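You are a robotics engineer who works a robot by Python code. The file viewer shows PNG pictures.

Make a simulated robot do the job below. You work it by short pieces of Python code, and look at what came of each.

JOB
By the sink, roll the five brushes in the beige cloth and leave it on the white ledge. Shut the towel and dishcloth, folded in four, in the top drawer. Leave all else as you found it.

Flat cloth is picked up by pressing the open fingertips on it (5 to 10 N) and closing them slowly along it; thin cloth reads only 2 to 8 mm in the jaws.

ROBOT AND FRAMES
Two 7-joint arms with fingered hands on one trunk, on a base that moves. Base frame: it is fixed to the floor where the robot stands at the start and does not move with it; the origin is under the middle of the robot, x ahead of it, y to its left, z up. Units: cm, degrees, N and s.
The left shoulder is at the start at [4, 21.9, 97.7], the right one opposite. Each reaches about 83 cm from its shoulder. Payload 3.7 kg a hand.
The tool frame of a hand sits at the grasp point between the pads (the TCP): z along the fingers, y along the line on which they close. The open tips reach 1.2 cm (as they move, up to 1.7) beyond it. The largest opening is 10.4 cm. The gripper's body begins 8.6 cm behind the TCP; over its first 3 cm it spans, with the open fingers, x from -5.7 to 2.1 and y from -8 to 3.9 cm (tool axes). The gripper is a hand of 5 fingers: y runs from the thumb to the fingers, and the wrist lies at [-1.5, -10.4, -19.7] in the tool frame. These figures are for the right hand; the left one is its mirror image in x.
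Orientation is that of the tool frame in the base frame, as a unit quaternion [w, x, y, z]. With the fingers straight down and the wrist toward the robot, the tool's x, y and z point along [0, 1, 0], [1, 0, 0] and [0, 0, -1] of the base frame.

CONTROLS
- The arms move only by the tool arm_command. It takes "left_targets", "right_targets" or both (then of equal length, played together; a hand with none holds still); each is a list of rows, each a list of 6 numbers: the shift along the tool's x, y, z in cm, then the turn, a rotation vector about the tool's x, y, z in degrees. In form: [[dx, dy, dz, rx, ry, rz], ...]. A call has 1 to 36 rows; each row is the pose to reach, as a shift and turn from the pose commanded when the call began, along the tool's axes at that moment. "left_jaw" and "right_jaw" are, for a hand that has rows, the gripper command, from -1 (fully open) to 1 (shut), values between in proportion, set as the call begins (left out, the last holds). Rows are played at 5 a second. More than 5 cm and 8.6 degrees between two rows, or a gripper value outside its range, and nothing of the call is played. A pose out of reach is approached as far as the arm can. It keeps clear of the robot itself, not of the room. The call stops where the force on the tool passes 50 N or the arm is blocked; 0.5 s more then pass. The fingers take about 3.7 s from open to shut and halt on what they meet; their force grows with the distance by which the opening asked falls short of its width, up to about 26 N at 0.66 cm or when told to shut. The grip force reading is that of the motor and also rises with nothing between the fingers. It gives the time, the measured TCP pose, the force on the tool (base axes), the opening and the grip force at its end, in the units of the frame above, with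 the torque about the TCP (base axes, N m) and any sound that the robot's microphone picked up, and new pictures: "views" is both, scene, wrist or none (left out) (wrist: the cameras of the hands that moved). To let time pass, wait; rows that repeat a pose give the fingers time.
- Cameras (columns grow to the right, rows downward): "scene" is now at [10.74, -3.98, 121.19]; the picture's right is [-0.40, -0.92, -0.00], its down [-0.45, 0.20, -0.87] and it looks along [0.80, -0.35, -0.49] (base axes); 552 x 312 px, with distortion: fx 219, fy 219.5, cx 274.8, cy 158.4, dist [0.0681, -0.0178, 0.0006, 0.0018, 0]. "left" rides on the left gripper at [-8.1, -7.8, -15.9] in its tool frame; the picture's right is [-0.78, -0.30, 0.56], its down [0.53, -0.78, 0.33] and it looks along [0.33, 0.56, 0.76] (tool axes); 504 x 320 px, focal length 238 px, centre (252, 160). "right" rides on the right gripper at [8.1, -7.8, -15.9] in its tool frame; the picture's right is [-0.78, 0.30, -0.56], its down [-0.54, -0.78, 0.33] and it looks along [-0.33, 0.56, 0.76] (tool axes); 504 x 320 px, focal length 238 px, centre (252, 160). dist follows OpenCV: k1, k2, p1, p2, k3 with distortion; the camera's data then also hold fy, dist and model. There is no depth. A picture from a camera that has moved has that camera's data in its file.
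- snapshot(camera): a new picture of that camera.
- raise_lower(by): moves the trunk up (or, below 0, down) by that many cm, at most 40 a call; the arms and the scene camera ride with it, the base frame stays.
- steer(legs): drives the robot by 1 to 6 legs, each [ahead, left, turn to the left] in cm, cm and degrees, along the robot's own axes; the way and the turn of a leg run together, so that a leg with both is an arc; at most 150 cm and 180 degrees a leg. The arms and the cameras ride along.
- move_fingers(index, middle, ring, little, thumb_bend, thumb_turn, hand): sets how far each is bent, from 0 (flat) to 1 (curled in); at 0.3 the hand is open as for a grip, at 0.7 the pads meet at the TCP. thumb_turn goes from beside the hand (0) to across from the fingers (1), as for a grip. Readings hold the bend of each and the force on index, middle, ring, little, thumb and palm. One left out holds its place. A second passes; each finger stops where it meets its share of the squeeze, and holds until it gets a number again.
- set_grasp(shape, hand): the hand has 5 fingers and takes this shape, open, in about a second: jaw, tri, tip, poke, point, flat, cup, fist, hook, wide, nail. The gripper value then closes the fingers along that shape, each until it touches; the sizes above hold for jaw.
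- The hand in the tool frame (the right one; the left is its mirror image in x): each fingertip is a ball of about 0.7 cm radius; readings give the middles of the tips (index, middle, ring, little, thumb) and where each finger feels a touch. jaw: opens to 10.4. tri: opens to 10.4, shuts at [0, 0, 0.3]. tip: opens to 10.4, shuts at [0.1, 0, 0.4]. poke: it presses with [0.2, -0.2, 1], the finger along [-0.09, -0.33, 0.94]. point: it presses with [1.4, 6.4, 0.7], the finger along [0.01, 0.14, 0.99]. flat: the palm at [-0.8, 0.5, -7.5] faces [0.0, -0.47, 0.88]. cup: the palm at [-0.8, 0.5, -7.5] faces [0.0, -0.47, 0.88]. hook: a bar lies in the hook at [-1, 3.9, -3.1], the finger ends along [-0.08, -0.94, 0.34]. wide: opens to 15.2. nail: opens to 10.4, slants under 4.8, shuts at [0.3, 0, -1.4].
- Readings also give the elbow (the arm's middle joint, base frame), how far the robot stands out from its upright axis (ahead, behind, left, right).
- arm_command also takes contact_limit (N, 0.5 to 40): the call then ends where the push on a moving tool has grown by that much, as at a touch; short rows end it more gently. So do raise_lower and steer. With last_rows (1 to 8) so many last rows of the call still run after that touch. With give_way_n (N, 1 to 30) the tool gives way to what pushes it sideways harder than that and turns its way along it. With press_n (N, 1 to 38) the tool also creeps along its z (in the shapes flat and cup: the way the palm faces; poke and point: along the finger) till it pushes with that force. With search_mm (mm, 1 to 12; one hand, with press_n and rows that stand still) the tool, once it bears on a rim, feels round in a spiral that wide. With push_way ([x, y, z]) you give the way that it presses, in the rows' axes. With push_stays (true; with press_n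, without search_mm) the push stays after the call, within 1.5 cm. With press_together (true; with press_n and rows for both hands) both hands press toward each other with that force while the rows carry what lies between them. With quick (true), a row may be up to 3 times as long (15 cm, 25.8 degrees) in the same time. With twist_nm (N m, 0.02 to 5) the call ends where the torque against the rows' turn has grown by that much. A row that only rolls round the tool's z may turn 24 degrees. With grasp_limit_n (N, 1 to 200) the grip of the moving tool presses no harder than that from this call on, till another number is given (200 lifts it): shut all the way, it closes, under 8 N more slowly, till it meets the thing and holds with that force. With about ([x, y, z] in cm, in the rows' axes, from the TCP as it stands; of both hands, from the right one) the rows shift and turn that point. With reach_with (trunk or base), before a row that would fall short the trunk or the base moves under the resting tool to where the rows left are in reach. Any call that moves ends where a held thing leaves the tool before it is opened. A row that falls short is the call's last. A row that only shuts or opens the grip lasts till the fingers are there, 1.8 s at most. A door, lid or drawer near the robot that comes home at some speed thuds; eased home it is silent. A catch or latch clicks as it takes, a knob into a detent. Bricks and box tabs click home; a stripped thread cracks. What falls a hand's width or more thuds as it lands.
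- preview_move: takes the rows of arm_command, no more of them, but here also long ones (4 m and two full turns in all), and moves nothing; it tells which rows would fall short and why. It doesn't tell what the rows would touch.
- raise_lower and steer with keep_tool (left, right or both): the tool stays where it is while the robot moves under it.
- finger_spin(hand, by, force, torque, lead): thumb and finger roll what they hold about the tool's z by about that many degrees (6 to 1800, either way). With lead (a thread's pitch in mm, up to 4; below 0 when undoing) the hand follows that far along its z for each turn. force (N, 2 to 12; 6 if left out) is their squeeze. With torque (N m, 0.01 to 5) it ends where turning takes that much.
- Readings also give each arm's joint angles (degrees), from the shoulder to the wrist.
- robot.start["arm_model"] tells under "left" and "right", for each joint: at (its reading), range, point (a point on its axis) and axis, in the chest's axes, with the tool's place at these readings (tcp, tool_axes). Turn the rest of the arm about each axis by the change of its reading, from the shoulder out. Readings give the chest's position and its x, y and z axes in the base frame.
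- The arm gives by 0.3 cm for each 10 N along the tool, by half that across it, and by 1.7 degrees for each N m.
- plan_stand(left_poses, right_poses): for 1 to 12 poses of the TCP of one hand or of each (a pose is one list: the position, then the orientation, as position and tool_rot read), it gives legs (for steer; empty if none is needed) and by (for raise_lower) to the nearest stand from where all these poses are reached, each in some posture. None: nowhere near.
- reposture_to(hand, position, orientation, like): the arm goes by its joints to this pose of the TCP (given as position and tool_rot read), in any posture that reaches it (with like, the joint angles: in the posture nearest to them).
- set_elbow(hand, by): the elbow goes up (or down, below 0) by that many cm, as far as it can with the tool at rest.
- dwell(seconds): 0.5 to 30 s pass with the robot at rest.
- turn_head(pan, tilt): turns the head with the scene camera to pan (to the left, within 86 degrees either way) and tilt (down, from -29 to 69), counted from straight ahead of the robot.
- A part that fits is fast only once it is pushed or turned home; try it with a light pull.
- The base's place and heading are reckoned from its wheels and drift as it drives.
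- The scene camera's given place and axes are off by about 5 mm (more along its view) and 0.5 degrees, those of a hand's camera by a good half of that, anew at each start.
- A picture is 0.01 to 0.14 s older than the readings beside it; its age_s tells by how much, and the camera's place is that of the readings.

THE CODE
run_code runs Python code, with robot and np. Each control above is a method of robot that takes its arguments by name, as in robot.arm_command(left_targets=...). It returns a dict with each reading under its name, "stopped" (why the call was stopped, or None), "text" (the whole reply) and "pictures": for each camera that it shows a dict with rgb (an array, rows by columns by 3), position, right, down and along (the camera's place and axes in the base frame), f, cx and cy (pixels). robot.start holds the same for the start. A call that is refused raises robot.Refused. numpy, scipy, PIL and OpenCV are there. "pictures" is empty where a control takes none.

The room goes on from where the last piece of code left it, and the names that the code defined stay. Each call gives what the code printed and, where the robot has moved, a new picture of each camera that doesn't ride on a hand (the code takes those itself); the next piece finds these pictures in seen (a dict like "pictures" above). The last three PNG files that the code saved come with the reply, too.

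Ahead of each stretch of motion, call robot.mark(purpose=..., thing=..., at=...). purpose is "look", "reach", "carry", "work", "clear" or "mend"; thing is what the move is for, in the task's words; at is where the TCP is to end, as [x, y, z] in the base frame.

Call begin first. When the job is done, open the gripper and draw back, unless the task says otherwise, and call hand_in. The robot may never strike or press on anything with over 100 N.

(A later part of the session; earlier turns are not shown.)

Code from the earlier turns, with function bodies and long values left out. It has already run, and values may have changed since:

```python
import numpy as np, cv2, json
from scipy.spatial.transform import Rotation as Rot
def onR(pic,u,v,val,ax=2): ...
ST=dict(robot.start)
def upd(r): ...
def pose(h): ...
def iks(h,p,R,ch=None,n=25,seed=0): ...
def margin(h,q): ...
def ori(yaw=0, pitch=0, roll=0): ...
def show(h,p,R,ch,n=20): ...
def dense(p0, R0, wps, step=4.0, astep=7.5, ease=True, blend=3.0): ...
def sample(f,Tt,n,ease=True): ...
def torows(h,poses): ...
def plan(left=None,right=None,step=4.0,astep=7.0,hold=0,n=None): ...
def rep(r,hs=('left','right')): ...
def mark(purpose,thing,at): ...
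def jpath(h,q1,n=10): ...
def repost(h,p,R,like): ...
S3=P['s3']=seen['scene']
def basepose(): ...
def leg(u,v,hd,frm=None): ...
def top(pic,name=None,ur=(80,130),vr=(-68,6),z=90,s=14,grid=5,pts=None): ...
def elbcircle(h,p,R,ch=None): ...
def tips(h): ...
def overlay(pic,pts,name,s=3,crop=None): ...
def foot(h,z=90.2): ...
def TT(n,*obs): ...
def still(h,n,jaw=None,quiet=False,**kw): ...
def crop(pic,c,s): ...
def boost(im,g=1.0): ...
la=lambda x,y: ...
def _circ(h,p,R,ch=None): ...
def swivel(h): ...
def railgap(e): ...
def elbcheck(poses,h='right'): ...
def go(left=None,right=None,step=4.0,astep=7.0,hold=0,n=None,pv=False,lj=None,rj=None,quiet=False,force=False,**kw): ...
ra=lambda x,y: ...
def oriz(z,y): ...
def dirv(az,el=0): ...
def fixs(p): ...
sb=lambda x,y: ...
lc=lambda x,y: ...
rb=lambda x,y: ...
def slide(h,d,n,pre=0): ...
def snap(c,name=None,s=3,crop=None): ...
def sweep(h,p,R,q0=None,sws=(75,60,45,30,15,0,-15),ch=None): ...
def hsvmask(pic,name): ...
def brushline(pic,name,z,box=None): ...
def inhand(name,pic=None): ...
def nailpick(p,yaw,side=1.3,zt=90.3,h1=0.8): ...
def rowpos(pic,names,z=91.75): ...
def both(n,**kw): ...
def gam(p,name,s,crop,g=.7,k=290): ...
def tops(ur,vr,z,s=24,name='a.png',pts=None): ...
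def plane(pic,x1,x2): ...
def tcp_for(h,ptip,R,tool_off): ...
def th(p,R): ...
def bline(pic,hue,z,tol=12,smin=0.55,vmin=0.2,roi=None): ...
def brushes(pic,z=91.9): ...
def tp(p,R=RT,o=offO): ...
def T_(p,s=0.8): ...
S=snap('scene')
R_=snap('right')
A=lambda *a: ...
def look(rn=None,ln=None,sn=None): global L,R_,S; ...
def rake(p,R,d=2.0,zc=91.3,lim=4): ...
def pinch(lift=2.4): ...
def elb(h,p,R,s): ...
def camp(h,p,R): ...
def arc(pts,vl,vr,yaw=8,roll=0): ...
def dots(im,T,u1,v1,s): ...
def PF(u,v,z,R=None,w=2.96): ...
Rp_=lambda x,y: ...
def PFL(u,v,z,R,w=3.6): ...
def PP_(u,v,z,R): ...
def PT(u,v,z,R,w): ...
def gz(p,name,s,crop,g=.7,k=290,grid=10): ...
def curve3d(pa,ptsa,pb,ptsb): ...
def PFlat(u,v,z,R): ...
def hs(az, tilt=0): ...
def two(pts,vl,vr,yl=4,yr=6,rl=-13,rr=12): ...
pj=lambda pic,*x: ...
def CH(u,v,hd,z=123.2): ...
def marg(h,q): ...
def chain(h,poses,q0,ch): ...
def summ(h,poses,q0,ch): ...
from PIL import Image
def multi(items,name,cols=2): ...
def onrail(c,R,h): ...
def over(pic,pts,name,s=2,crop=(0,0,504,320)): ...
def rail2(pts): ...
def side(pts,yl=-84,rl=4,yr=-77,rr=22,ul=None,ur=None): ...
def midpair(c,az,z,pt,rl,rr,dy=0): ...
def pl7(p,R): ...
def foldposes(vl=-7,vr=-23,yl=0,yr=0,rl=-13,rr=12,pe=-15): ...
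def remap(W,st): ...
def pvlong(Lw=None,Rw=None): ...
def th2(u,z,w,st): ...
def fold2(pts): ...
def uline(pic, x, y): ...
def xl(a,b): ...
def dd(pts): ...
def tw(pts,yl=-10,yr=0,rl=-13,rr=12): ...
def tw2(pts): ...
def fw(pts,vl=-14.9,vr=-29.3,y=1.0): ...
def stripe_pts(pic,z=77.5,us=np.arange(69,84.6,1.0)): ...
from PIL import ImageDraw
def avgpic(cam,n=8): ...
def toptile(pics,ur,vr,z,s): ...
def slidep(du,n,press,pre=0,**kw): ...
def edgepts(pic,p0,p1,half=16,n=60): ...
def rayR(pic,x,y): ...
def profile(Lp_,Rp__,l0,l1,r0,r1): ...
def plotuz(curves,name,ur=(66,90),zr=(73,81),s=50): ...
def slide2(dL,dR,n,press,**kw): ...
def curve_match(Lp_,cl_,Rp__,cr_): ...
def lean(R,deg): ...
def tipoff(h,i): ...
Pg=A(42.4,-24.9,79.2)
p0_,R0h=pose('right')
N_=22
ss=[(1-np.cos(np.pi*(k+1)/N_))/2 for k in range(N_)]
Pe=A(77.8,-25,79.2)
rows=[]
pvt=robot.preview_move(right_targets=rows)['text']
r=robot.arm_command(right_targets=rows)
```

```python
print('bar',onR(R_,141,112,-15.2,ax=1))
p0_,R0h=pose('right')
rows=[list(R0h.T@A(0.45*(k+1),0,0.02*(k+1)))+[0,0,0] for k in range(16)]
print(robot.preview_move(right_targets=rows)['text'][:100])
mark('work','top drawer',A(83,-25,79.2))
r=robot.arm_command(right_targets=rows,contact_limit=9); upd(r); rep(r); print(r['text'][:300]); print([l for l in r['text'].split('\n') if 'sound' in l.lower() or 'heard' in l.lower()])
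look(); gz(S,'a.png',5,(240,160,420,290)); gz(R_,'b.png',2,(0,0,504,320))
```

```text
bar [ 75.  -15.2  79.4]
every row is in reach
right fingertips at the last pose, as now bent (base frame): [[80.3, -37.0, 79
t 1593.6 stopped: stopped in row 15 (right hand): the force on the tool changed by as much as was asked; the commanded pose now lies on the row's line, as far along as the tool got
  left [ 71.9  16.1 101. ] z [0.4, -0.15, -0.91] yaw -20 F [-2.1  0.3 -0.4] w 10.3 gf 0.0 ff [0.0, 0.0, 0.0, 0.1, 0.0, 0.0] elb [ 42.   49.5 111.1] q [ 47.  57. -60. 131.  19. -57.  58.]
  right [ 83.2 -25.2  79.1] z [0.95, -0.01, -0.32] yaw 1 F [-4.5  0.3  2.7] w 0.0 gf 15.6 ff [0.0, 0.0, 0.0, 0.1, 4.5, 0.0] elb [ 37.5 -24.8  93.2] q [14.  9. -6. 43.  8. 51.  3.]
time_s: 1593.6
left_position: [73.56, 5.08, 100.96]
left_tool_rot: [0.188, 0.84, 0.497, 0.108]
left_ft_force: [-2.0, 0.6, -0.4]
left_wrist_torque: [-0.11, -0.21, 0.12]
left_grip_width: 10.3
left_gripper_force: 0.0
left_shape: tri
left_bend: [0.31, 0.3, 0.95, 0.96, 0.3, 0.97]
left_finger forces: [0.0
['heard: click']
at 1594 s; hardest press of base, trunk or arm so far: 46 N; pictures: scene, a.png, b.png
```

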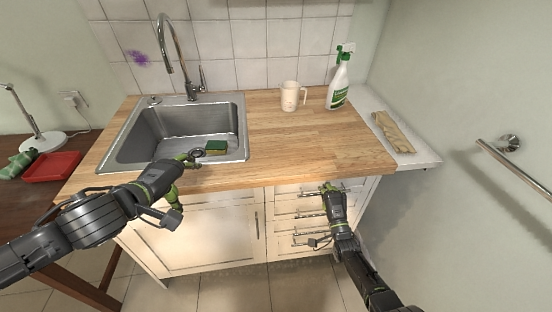

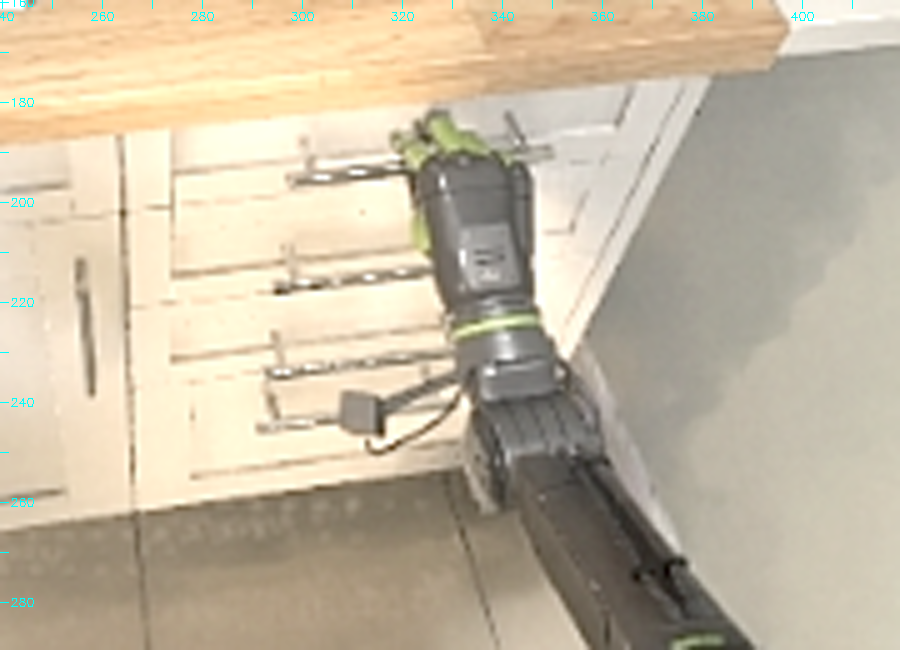

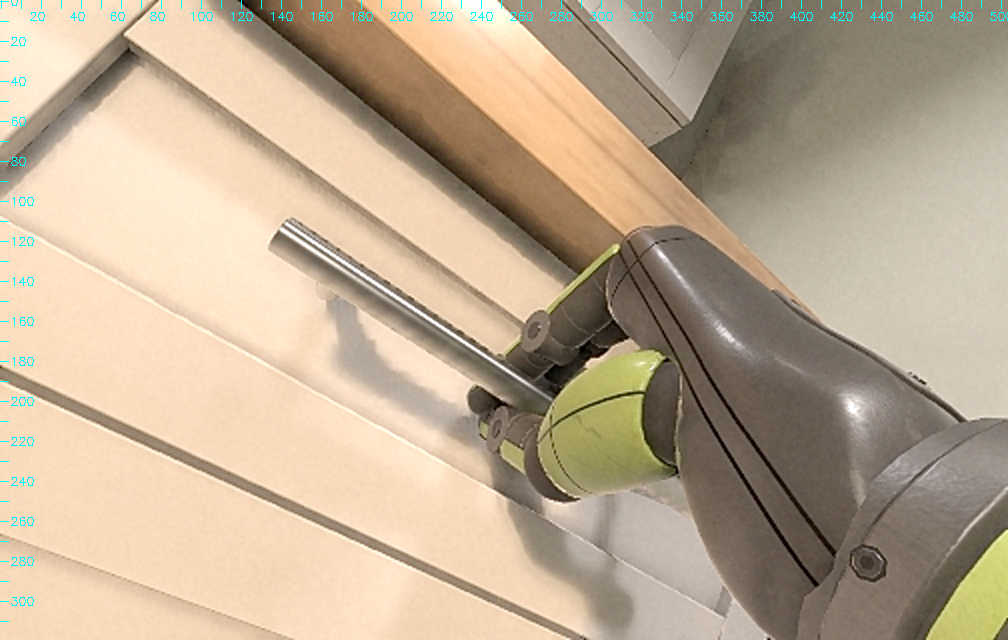

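```python
print('bar',onR(R_,139,115,-15.2,ax=1))
p0_,R0h=pose('right')
mark('clear','top drawer handle',A(63,-26,83))
r=go(right=[(A(82.1,-25.2,79.35),R0h)],n=6,rj=0.38)
assert ST['right_grip_width']>2.6
r=go(right=[(A(76.5,-25.2,79.5),R0h)],step=1.0,quiet=True)
r=go(right=[(A(70,-25.5,80.5),ori(0,68,0)),(A(63,-26,83),ori(0,62,0))],n=11,rj=-1)
look(); Sf_=avgpic('scene',4); gz(Sf_,'a.png',2,(0,0,552,312)); gz(R_,'b.png',2,(0,0,504,320)); gz(Sf_,'c.png',6,(250,95,450,270))
```

```text
bar [ 80.7 -15.2  79.4]
t 1595.3 stopped: None
  right [ 82.1 -25.2  79.8] z [0.95, -0.01, -0.32] yaw 1 F [-5.6 -1.1  4.7] w 3.42 gf 0.0 ff [4.6, 0.0, 0.1, 0.0, 0.0, 0.1] elb [ 35.8 -25.1  92.8] q [11.  9. -5. 48.  8. 49.  3.]
t 1600.3 stopped: None
  right [ 62.9 -26.   83.1] z [0.88, 0.0, -0.47] yaw 0 F [-0.8 -0.4  2.7] w 10.36 gf 0.0 ff [0.0, 0.0, 0.1, 0.0, 0.0, 0.0] elb [ 13.9 -26.9  95.3] q [-30.  12.   2. 100.  12.  29.   1.]
at 1600 s; hardest press of base, trunk or arm so far: 46 N; pictures: scene, a.png, b.png, c.png
```

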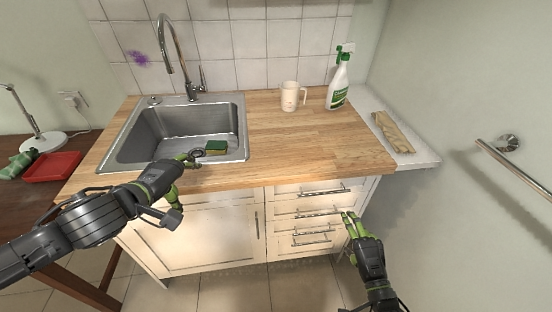

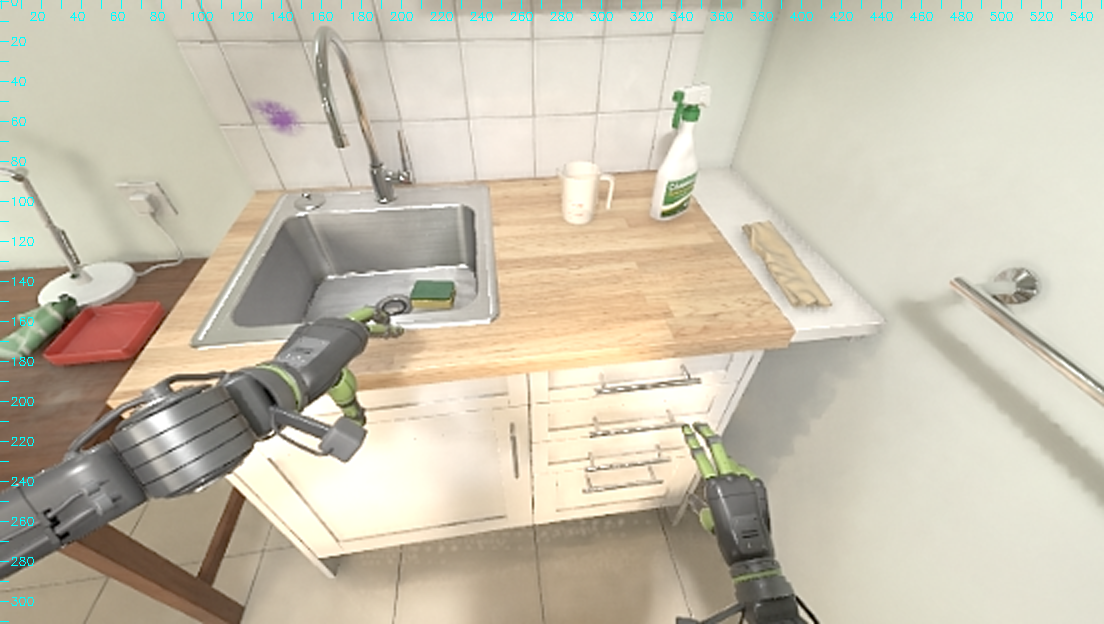

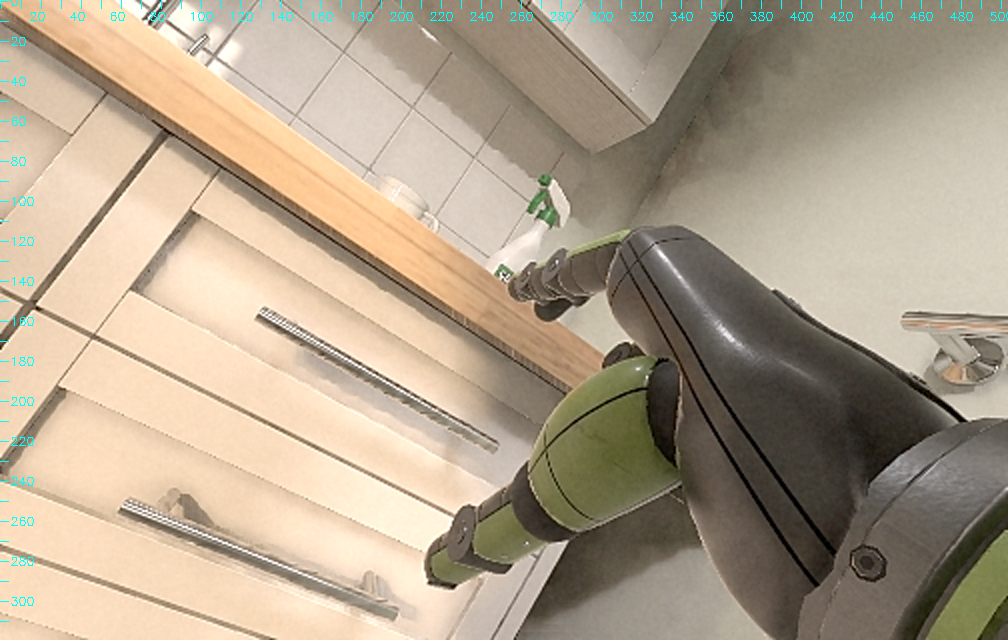

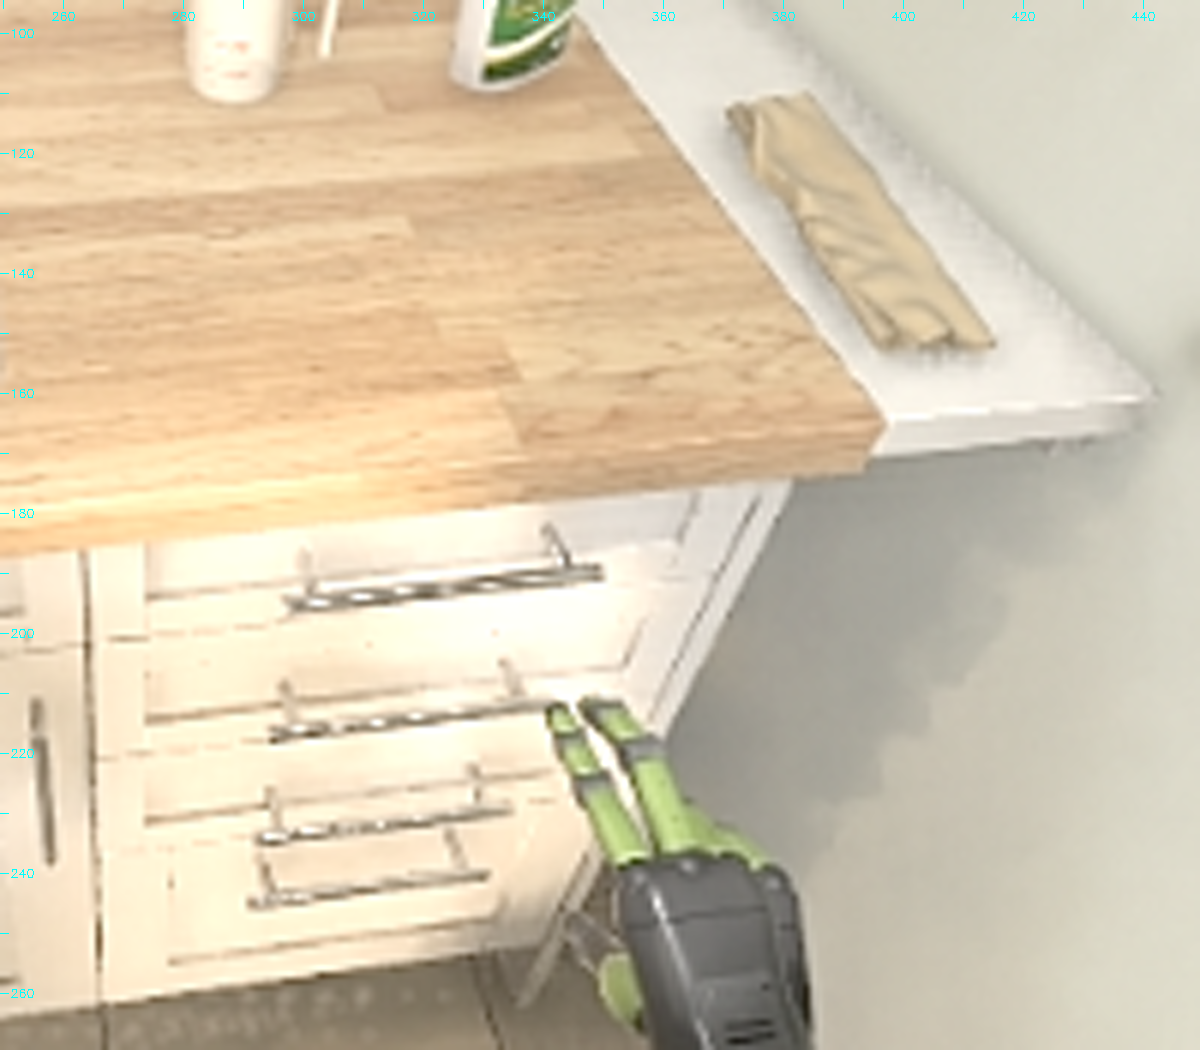

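```python
print(TT('top bar L',(R_,130,156),(Sf_,297,195.3)),TT('2nd bar L',(R_,62,252),(Sf_,294.5,217.2)))
print(TT('top bar R',(R_,248,223),(Sf_,350,189.7)))
for nm_,p_ in (('jug',onR(Sf_,288.5,109,91)),('bottle',onR(Sf_,335,106.5,91))):
    print(nm_,p_,'in early picture at',pj(S3,*p_))
im=Image.fromarray(np.asarray(S3['rgb']).astype('u1')).resize((552*3,312*3)); d_=ImageDraw.Draw(im)
for p_ in (onR(Sf_,288.5,109,91),onR(Sf_,335,106.5,91),onR(Sf_,217,147,76)):
    x_,y_=pj(S3,*p_); d_.ellipse((x_*3-4,y_*3-4,x_*3+4,y_*3+4),outline=(255,0,0),width=2)
im.crop((0,200,1000,700)).save('a.png')
gz(Sf_,'b.png',12,(362,102,425,162))
print(ST['left_grip_width'], ST['right_grip_width'])
```

```text
top bar L [ 81.1 -14.8  79.2] [0.73, 0.73]
2nd bar L [ 81.2 -14.8  64.5] [0.73, 0.73]
[ 81.1 -14.8  79.2] [ 81.2 -14.8  64.5]
top bar R [ 80.4 -34.7  79.4] [0.81, 0.81]
[ 80.4 -34.7  79.4]
jug [120.2 -17.8  91. ] in early picture at (np.float64(163.22749403546572), np.float64(146.44842578099386))
bottle [119.1 -39.3  91. ] in early picture at (np.float64(206.26153992352525), np.float64(135.9479216616716))
10.3 10.36
at 1600 s; hardest press of base, trunk or arm so far: 46 N; pictures: a.png, b.png
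```

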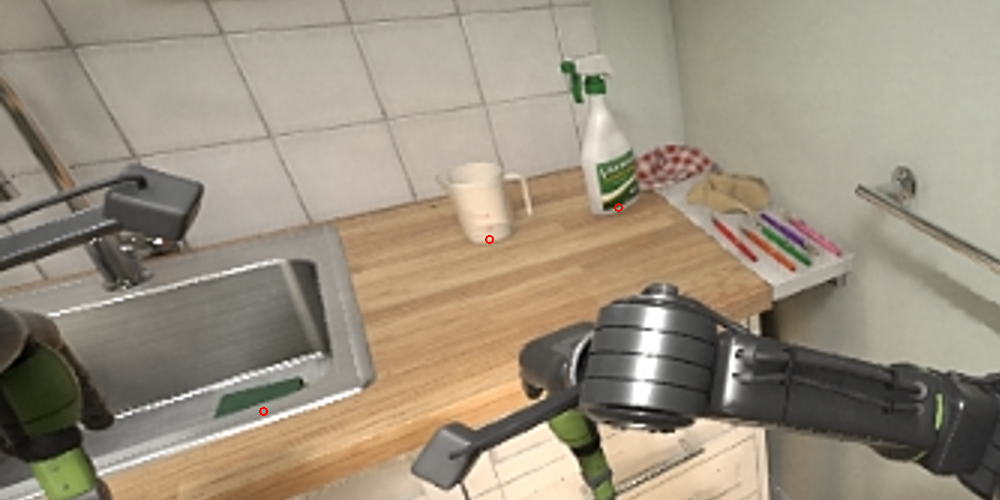

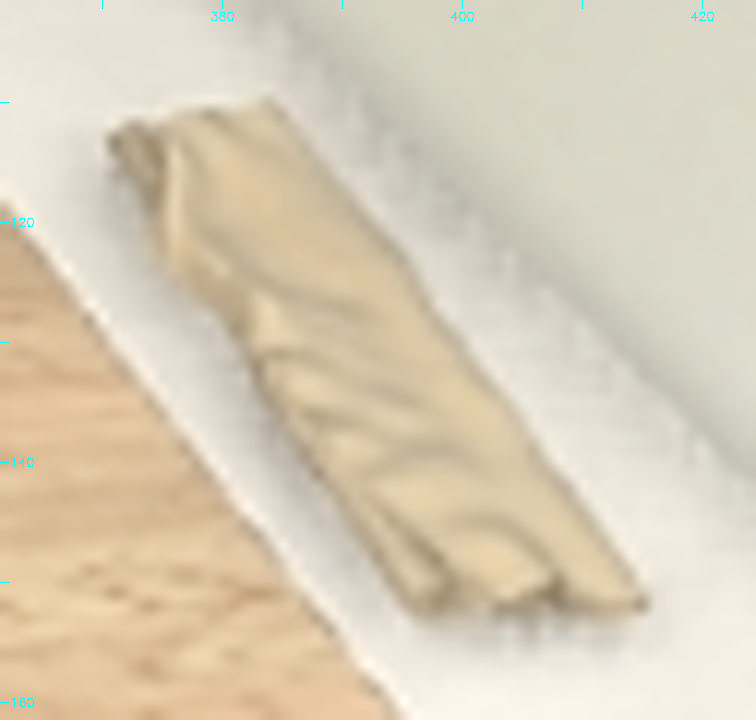

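Request:
hand_in()

```text
Handed in.
```

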